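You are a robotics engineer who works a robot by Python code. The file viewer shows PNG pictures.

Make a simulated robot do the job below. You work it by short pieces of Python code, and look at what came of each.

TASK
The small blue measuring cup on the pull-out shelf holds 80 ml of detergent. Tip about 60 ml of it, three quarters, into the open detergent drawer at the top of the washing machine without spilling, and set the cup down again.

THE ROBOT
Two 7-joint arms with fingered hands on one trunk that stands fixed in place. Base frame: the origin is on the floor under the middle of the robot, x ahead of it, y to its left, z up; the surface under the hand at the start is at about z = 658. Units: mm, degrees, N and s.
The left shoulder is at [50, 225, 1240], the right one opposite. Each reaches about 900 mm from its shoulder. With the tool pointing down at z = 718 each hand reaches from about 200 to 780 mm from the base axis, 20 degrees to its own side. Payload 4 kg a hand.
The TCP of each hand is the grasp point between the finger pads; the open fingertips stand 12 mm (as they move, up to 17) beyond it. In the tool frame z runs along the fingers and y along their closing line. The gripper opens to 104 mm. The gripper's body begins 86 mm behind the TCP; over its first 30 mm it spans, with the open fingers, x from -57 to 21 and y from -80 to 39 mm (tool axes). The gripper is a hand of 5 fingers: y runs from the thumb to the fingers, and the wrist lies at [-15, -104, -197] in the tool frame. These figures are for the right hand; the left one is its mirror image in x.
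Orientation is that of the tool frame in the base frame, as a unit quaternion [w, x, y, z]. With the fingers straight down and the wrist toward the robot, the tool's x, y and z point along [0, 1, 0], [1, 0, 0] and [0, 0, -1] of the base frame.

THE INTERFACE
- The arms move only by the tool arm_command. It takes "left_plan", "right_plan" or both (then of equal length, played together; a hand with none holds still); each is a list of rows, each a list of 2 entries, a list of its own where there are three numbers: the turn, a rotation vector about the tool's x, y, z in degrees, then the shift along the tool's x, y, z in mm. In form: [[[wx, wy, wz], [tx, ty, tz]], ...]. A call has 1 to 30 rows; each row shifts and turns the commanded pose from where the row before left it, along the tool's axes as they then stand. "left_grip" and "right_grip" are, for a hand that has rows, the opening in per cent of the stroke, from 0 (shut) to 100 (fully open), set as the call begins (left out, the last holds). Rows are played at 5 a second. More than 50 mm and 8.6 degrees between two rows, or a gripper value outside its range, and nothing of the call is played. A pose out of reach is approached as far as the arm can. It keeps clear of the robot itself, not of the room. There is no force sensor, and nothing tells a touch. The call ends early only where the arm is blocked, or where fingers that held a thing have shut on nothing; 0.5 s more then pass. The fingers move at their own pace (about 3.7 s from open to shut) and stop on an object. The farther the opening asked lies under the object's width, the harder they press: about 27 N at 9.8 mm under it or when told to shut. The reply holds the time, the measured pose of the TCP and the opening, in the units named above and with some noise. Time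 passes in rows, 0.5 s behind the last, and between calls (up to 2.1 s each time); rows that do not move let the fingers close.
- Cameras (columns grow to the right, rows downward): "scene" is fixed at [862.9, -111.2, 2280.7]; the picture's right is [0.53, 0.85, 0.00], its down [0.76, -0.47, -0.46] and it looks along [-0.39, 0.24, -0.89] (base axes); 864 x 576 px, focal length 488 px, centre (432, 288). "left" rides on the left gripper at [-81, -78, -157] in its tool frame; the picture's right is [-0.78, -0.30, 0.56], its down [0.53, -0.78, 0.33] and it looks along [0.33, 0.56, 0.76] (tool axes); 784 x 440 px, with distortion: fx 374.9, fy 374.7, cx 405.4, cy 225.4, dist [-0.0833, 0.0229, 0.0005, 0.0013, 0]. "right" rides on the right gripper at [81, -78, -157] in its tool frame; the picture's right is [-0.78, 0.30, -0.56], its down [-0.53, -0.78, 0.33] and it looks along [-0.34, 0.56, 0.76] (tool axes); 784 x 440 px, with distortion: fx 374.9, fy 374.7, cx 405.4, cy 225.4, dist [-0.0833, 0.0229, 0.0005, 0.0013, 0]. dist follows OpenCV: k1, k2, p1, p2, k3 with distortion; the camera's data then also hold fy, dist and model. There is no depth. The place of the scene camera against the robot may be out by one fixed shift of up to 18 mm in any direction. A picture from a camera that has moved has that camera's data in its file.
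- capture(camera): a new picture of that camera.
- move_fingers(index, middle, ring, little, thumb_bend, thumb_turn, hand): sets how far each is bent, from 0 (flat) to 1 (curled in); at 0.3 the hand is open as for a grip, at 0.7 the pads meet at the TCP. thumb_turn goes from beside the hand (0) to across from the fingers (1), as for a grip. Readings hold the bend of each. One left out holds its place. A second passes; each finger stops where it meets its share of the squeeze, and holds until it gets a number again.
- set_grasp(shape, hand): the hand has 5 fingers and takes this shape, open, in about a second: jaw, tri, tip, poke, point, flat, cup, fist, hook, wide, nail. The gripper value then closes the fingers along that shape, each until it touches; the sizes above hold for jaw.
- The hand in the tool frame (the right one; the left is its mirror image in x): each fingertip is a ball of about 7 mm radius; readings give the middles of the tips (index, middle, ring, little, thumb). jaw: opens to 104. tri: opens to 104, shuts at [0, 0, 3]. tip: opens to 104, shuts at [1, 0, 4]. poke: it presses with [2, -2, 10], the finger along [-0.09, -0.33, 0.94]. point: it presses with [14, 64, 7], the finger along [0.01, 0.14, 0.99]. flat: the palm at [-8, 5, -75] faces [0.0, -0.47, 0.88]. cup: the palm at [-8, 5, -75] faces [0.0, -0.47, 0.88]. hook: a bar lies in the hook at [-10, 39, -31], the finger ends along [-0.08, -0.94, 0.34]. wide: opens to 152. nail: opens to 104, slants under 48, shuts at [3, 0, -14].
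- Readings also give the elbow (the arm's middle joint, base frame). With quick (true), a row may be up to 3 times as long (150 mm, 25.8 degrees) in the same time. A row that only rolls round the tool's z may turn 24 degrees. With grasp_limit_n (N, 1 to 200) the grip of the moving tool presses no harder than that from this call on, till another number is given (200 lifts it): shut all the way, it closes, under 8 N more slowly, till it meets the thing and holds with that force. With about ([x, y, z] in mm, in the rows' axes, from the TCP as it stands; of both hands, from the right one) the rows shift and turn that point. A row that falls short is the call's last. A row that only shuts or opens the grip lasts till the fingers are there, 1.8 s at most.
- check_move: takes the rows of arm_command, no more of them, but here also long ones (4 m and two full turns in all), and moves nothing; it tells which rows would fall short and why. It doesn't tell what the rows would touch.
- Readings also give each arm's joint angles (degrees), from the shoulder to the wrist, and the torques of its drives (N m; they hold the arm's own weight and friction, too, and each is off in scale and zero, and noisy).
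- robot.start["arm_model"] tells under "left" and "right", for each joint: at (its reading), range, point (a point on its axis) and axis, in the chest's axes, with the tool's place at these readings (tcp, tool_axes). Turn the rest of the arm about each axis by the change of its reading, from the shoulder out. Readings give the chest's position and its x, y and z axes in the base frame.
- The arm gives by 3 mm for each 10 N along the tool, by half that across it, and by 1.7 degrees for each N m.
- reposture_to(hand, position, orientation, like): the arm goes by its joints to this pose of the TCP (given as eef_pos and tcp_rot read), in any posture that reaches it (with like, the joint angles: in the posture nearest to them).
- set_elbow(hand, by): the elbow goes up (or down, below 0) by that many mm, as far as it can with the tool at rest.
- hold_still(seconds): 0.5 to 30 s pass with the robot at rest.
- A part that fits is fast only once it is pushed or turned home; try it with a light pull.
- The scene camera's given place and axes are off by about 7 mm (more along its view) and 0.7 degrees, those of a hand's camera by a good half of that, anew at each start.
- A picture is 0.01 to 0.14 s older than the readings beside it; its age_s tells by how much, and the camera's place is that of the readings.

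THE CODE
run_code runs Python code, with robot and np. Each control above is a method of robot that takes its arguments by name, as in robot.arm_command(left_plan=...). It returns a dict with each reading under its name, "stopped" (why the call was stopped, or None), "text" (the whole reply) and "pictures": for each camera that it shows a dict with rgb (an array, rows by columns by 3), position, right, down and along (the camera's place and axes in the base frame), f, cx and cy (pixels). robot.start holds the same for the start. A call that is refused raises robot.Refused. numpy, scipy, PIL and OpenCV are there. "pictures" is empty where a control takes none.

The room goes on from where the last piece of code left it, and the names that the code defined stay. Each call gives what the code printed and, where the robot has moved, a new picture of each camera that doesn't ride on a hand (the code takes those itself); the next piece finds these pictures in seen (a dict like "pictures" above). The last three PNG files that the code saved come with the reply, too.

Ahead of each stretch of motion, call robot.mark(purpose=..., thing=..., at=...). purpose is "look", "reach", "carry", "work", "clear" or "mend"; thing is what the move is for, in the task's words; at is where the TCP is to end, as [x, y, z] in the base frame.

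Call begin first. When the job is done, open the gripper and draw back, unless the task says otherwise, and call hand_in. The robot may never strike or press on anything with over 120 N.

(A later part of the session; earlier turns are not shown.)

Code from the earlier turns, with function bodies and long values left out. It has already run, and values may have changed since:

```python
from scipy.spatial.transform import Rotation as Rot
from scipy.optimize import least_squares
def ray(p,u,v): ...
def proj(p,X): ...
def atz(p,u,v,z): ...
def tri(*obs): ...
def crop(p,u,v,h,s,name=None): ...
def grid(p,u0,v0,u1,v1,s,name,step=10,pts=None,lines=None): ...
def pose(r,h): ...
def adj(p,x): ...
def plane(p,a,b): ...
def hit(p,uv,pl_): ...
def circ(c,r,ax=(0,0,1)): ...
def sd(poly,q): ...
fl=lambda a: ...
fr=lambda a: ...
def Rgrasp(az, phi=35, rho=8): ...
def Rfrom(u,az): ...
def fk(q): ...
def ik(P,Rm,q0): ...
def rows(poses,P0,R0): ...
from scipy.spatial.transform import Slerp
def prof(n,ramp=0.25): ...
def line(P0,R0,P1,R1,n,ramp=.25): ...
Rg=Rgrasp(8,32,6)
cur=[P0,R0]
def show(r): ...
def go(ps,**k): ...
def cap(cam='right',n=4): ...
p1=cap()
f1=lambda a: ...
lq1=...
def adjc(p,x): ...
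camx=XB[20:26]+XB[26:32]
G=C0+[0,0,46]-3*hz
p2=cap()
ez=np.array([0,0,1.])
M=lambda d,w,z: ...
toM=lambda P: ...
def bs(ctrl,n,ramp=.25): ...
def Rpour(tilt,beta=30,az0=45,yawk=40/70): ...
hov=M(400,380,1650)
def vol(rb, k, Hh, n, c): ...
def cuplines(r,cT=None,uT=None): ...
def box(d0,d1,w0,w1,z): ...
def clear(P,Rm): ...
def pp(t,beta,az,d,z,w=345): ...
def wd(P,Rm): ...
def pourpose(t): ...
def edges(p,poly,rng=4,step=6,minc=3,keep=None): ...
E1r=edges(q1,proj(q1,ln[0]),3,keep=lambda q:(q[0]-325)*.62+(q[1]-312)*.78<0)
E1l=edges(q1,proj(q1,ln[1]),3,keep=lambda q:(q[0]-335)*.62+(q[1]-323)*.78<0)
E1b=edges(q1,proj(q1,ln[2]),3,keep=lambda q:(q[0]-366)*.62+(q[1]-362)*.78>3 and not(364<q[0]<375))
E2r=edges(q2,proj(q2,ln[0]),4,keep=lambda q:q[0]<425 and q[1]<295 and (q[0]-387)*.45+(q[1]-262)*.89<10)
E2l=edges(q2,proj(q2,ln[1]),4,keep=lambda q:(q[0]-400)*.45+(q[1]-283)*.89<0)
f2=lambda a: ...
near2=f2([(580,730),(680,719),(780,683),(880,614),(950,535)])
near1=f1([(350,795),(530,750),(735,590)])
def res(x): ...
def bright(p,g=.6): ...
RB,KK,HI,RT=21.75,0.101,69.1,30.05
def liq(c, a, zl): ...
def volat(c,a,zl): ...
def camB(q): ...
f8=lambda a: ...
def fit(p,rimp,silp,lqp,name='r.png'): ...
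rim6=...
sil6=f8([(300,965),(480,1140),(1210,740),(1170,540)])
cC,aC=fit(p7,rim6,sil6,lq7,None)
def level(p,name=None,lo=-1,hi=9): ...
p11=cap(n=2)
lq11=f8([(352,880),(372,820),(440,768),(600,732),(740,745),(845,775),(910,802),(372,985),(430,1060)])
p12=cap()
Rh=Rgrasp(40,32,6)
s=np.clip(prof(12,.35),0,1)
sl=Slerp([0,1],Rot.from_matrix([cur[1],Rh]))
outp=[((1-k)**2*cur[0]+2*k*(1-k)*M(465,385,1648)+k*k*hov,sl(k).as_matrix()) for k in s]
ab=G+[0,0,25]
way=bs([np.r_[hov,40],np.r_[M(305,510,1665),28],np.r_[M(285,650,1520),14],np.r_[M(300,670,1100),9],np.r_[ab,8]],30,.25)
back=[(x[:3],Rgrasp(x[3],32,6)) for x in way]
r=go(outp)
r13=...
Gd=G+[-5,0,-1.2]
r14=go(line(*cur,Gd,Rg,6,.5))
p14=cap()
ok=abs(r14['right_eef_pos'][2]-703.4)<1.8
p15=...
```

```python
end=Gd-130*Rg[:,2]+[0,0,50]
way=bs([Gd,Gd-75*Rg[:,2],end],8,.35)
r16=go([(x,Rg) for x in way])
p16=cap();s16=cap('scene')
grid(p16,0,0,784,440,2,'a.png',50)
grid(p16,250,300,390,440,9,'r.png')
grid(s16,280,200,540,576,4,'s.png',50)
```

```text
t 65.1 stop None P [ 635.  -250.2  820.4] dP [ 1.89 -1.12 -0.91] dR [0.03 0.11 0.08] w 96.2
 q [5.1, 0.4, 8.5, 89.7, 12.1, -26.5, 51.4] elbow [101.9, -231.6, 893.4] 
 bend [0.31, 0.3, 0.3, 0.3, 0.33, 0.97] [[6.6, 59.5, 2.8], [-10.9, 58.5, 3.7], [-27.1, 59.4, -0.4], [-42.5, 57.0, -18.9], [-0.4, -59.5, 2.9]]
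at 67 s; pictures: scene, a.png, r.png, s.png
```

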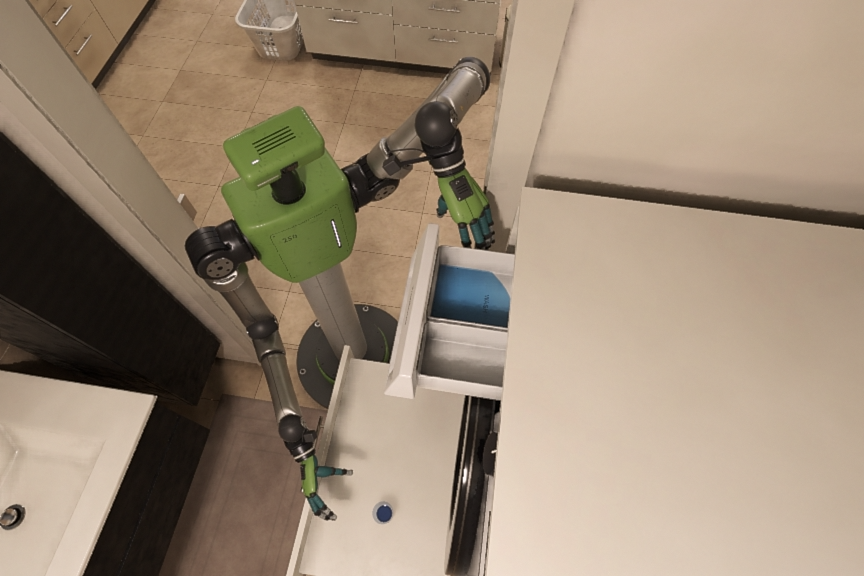

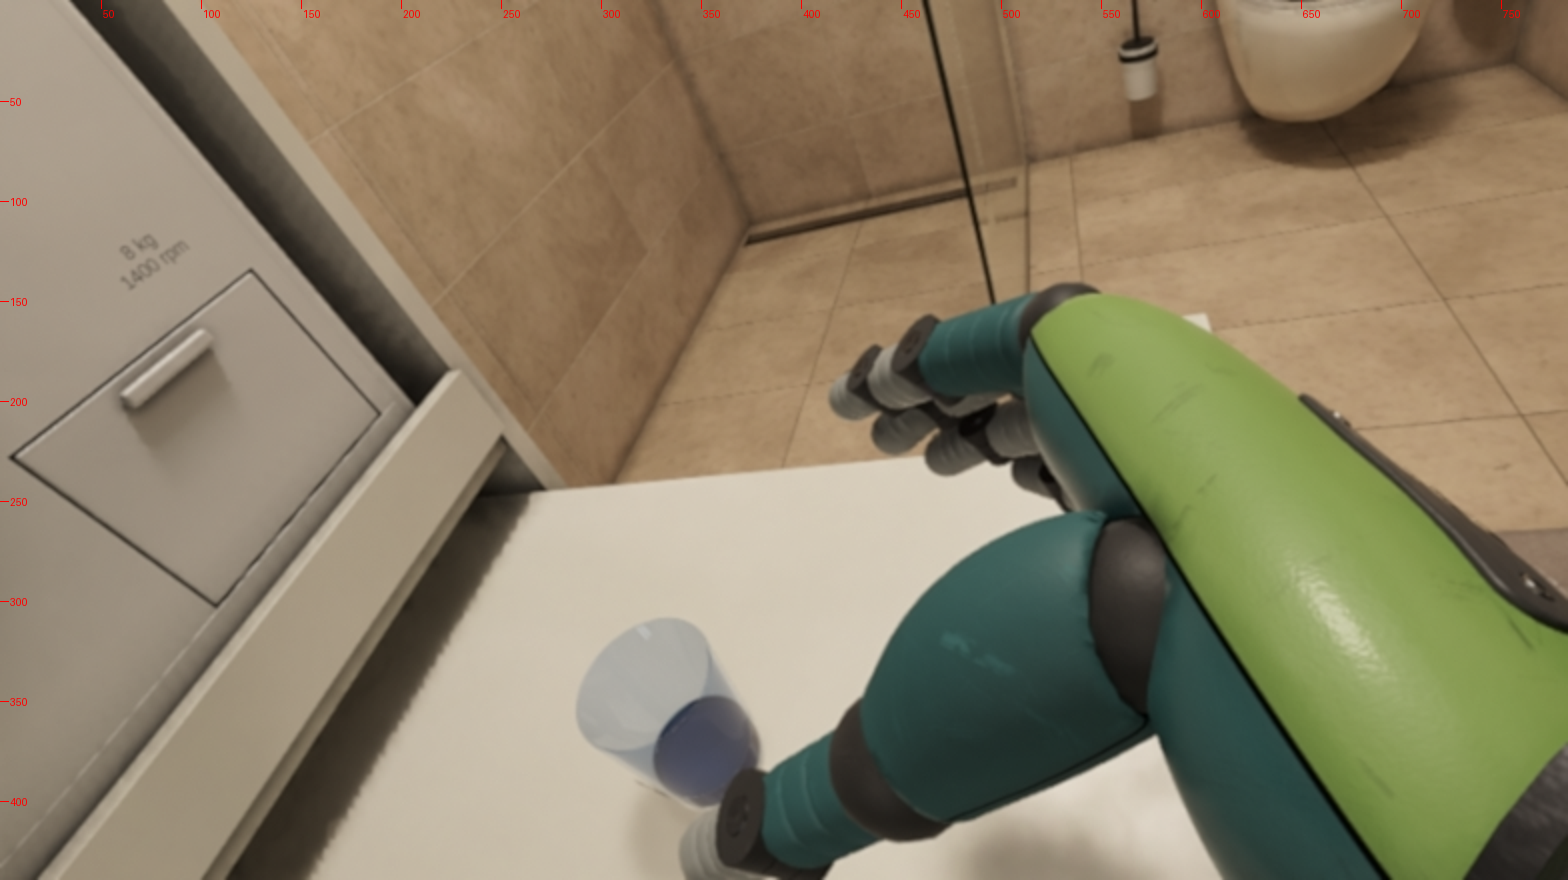

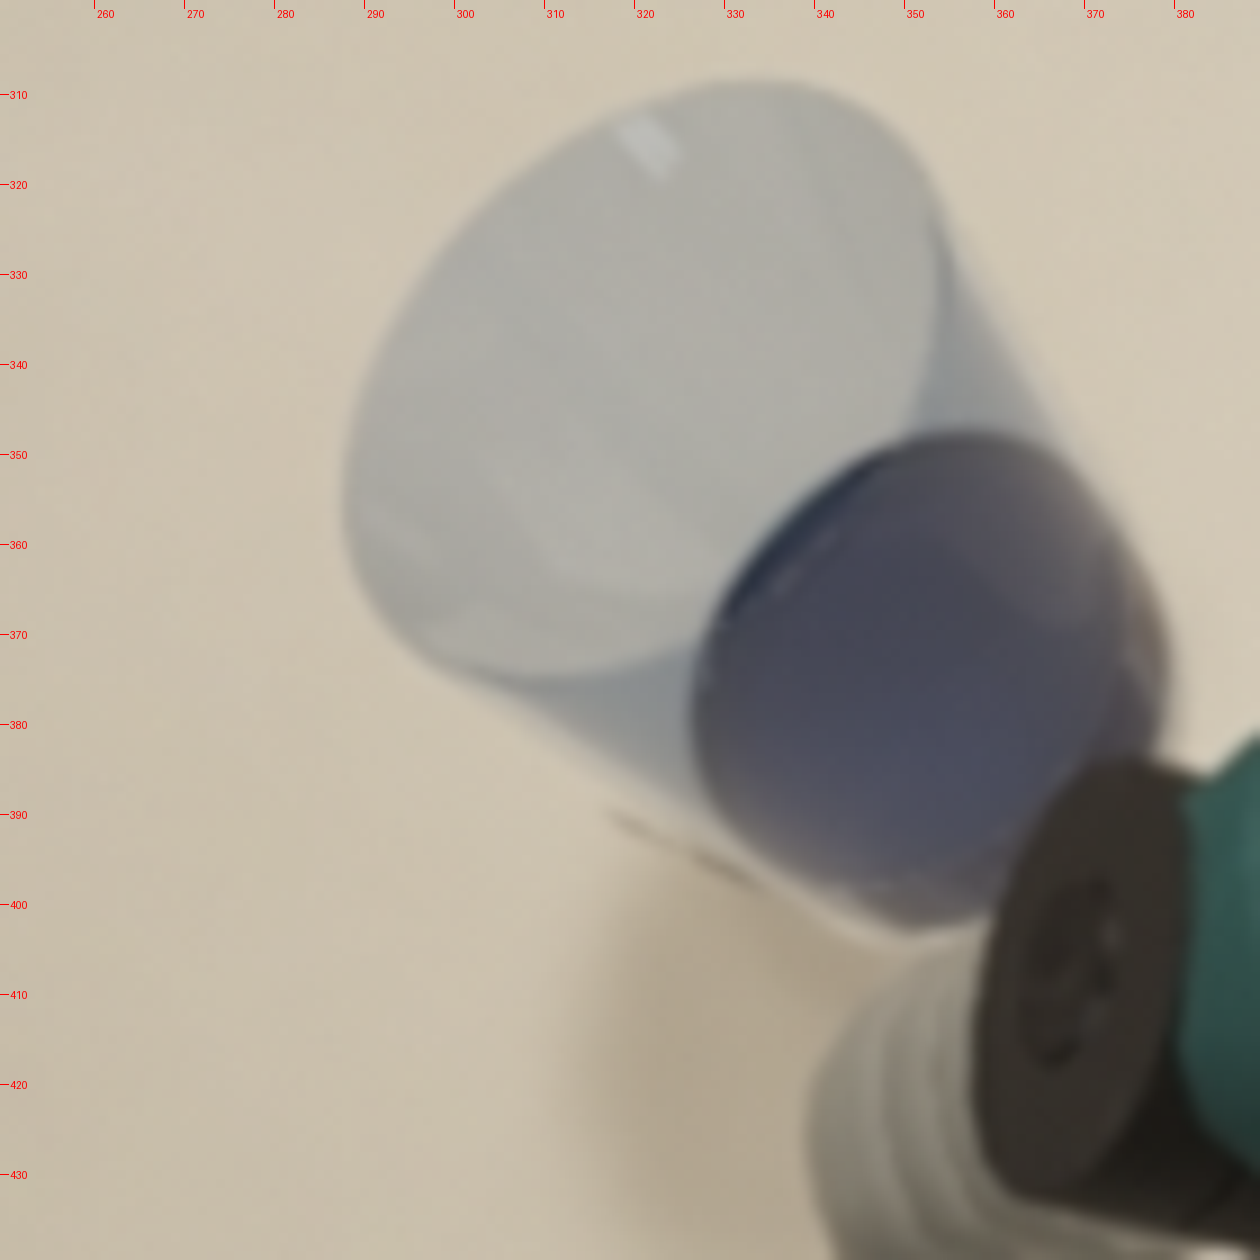

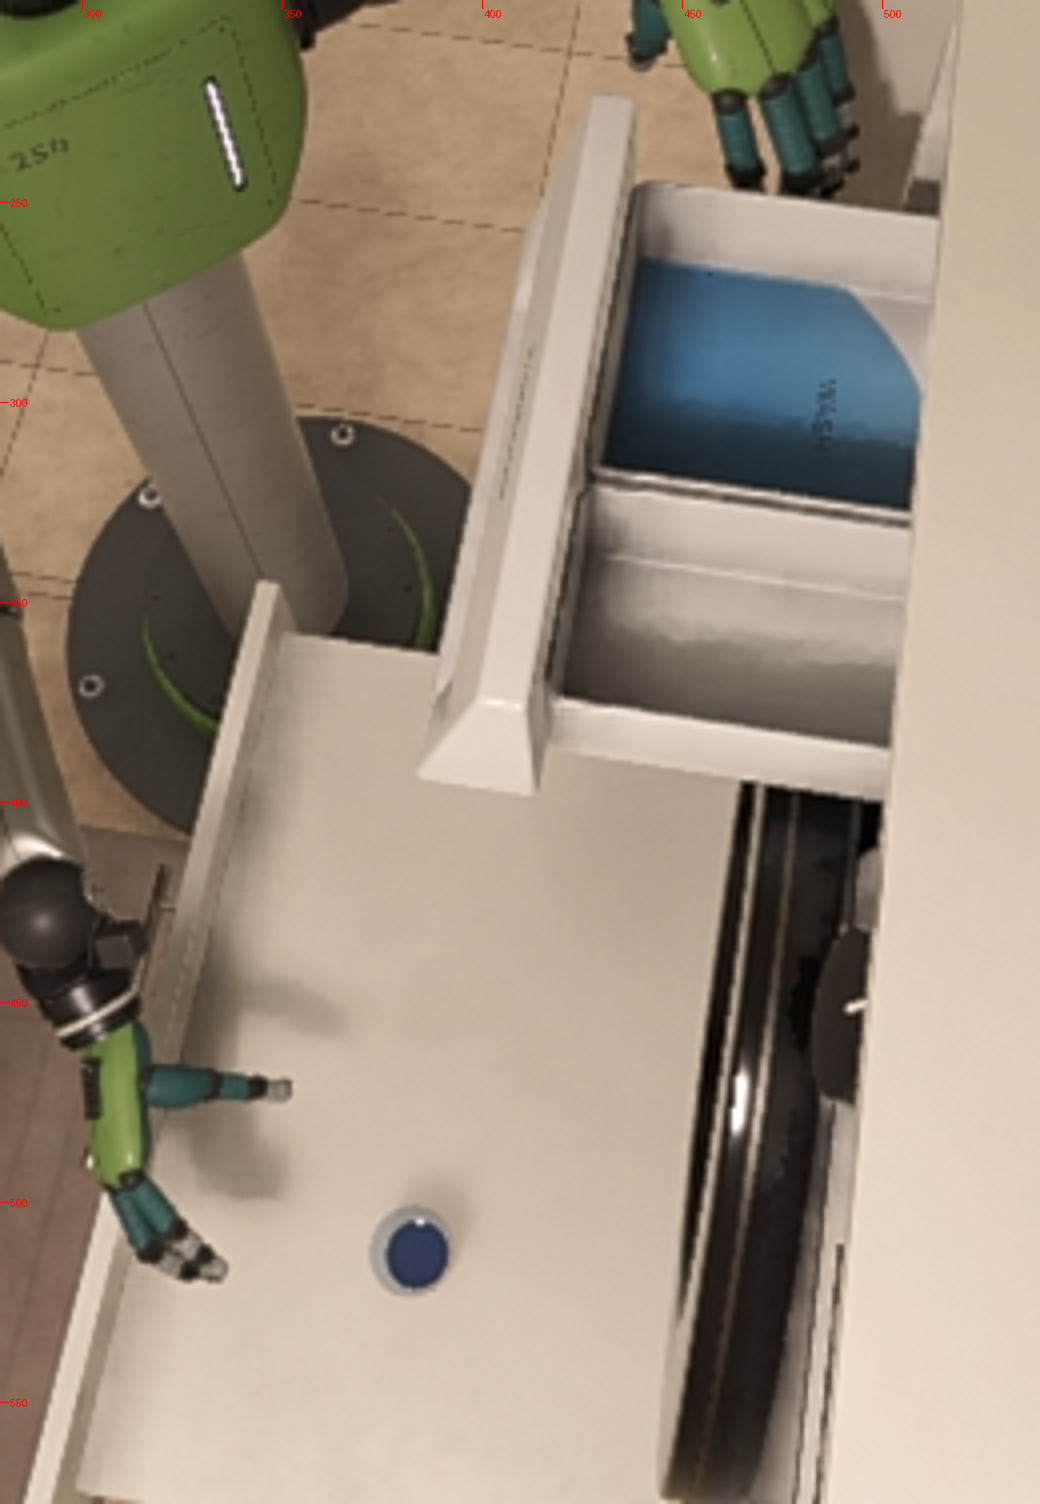

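```python
f9=lambda a:np.array(a)/9+(250,300)-.5
rimF=f9([(760,76),(640,102),(500,188),(400,310),(342,500),(380,620),(440,668),(860,102),(935,190),(550,682)])
lqF=f9([(960,427),(860,460),(770,535),(710,625),(688,720),(725,825),(1050,452)])
bdF=f9([(1170,670),(1160,735),(920,932),(975,922),(860,915)])
q=adjc(p16,camx)
def f(x):
    c=x[:3];h=x[3];lq=circ(c+h*ez,RB+KK*h)
    return np.r_[sd(proj(q,circ(c+HI*ez,RT)),rimF),sd(proj(q,lq),lqF),sd(proj(q,np.r_[lq,circ(c+x[4]*ez,RB+KK*x[4])]),bdF)]
s=least_squares(f,[724,-180,660,14,0]);print(s.x,np.std(s.fun))
V=lambda h:np.pi*h/3*(RB**2+RB*(RB+KK*h)+(RB+KK*h)**2)/1000
print('left',V(s.x[3])-V(s.x[4]),'start',V(44.4)-V(s.x[4]),'poured',V(44.4)-V(s.x[3]))
```

```text
[ 724.63 -178.55  659.76   14.72   -2.1 ] 0.41961598693226787
left 26.497733365234833 start 83.61712782828806 poured 57.119394463053226
at 67 s; pictures: none, as the robot has not moved
```

```python
cF=s.x[:3]
EFr=edges(q,proj(q,circ(cF+HI*ez,RT)),3,keep=lambda u:(u[0]-321)*.68+(u[1]-342)*.73<3)
EFl=edges(q,proj(q,circ(cF+14.7*ez,RB+1.48)),3,keep=lambda u:(u[0]-350)*.68+(u[1]-373)*.73<-2)
EFb=edges(q,proj(q,circ(cF-1*ez,RB)),3,keep=lambda u:(u[0]>375 and 368<u[1]<380) or (u[1]>398 and 346<u[0]<357))
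q15=adjc(p15,camx)
E5r=edges(q15,proj(q15,circ(cF+HI*ez,RT)),5,keep=lambda u:u[0]<408 and u[1]<295 and (u[0]-387)*.45+(u[1]-262)*.89<10)
E5l=edges(q15,proj(q15,circ(cF+14.7*ez,RB+1.48)),5,keep=lambda u:u[0]<448 and (u[0]-420)*.6+(u[1]-328)*.8<-3)
f4=lambda a:np.array(a)/4+(250,170)-.5
near5=f4([(460,578),(620,530),(760,412)]);nearF=f9([(550,686),(790,590),(925,395)])
lqnF=f9([(1125,630),(1085,750),(1000,850),(900,888)])
def res(x):
    H,rb,k,rt,h0,h1=x[:6];A=x[6:9];Bc=np.r_[x[9:11],x[8]];m=x[11:17];D=x[17:].reshape(4,3)
    cs=[adj(adjc(p,camx+m),np.r_[d,0,0,0]) for p,d in zip((p1,p2,p15,p16),D)]
    R_=lambda c:circ(c+H*ez,rt);L_=lambda c,h:circ(c+h*ez,rb+k*h)
    o=np.r_[sd(proj(cs[0],R_(A)),np.r_[E1r,near1]),sd(proj(cs[0],L_(A,h0)),np.r_[E1l,lq1[5:11]]),sd(proj(cs[0],L_(A,0)),E1b),
      sd(proj(cs[1],R_(A)),np.r_[E2r[E2r[:,0]<412],near2]),sd(proj(cs[1],L_(A,h0)),E2l),
      sd(proj(cs[2],R_(Bc)),np.r_[E5r,near5]),sd(proj(cs[2],L_(Bc,h1)),E5l),
      sd(proj(cs[3],R_(Bc)),np.r_[EFr,nearF]),sd(proj(cs[3],L_(Bc,h1)),np.r_[EFl,lqnF]),sd(proj(cs[3],L_(Bc,0)),EFb)]/.4
    return np.r_[o,m[:3]/3,m[3:]/.3,D.ravel()/1,(A[2]-660)/3]
so=least_squares(res,np.r_[HI,RB,KK,RT,44.4,14.5,729.3,-180.9,660.5,cF[:2],np.zeros(18)],loss='soft_l1')
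print(so.x,np.std(so.fun)*.4)
H,rb,k,rt,h0,h1=so.x[:6];V=lambda h:np.pi*h/3*(rb**2+rb*(rb+k*h)+(rb+k*h)**2)/1000
for men in (0,1,1.5):print(men,V(h0-men),V(h1-men),'poured',80*(1-V(h1-men)/V(h0-men)))
```

```text
[  67.7    22.64    0.09   29.98   42.95   12.71  729.21 -181.19  661.28
  724.71 -179.72    0.39    0.87    0.75    0.29   -0.02   -0.17   -0.06
    0.24   -0.33    0.06   -0.24    0.44    0.15    0.04   -0.6    -0.15
   -0.04    0.3 ] 0.3953630057916815
0 81.1662109128978 21.4802678177541 poured 58.828364585548734
1 78.98917419754869 19.71572170751234 poured 60.031975867271
1.5 77.90603425592184 18.83829020934788 poured 60.65537244782455
at 67 s; pictures: none, as the robot has not moved
```

Request:
hand_in()

```text
Handed in.
```

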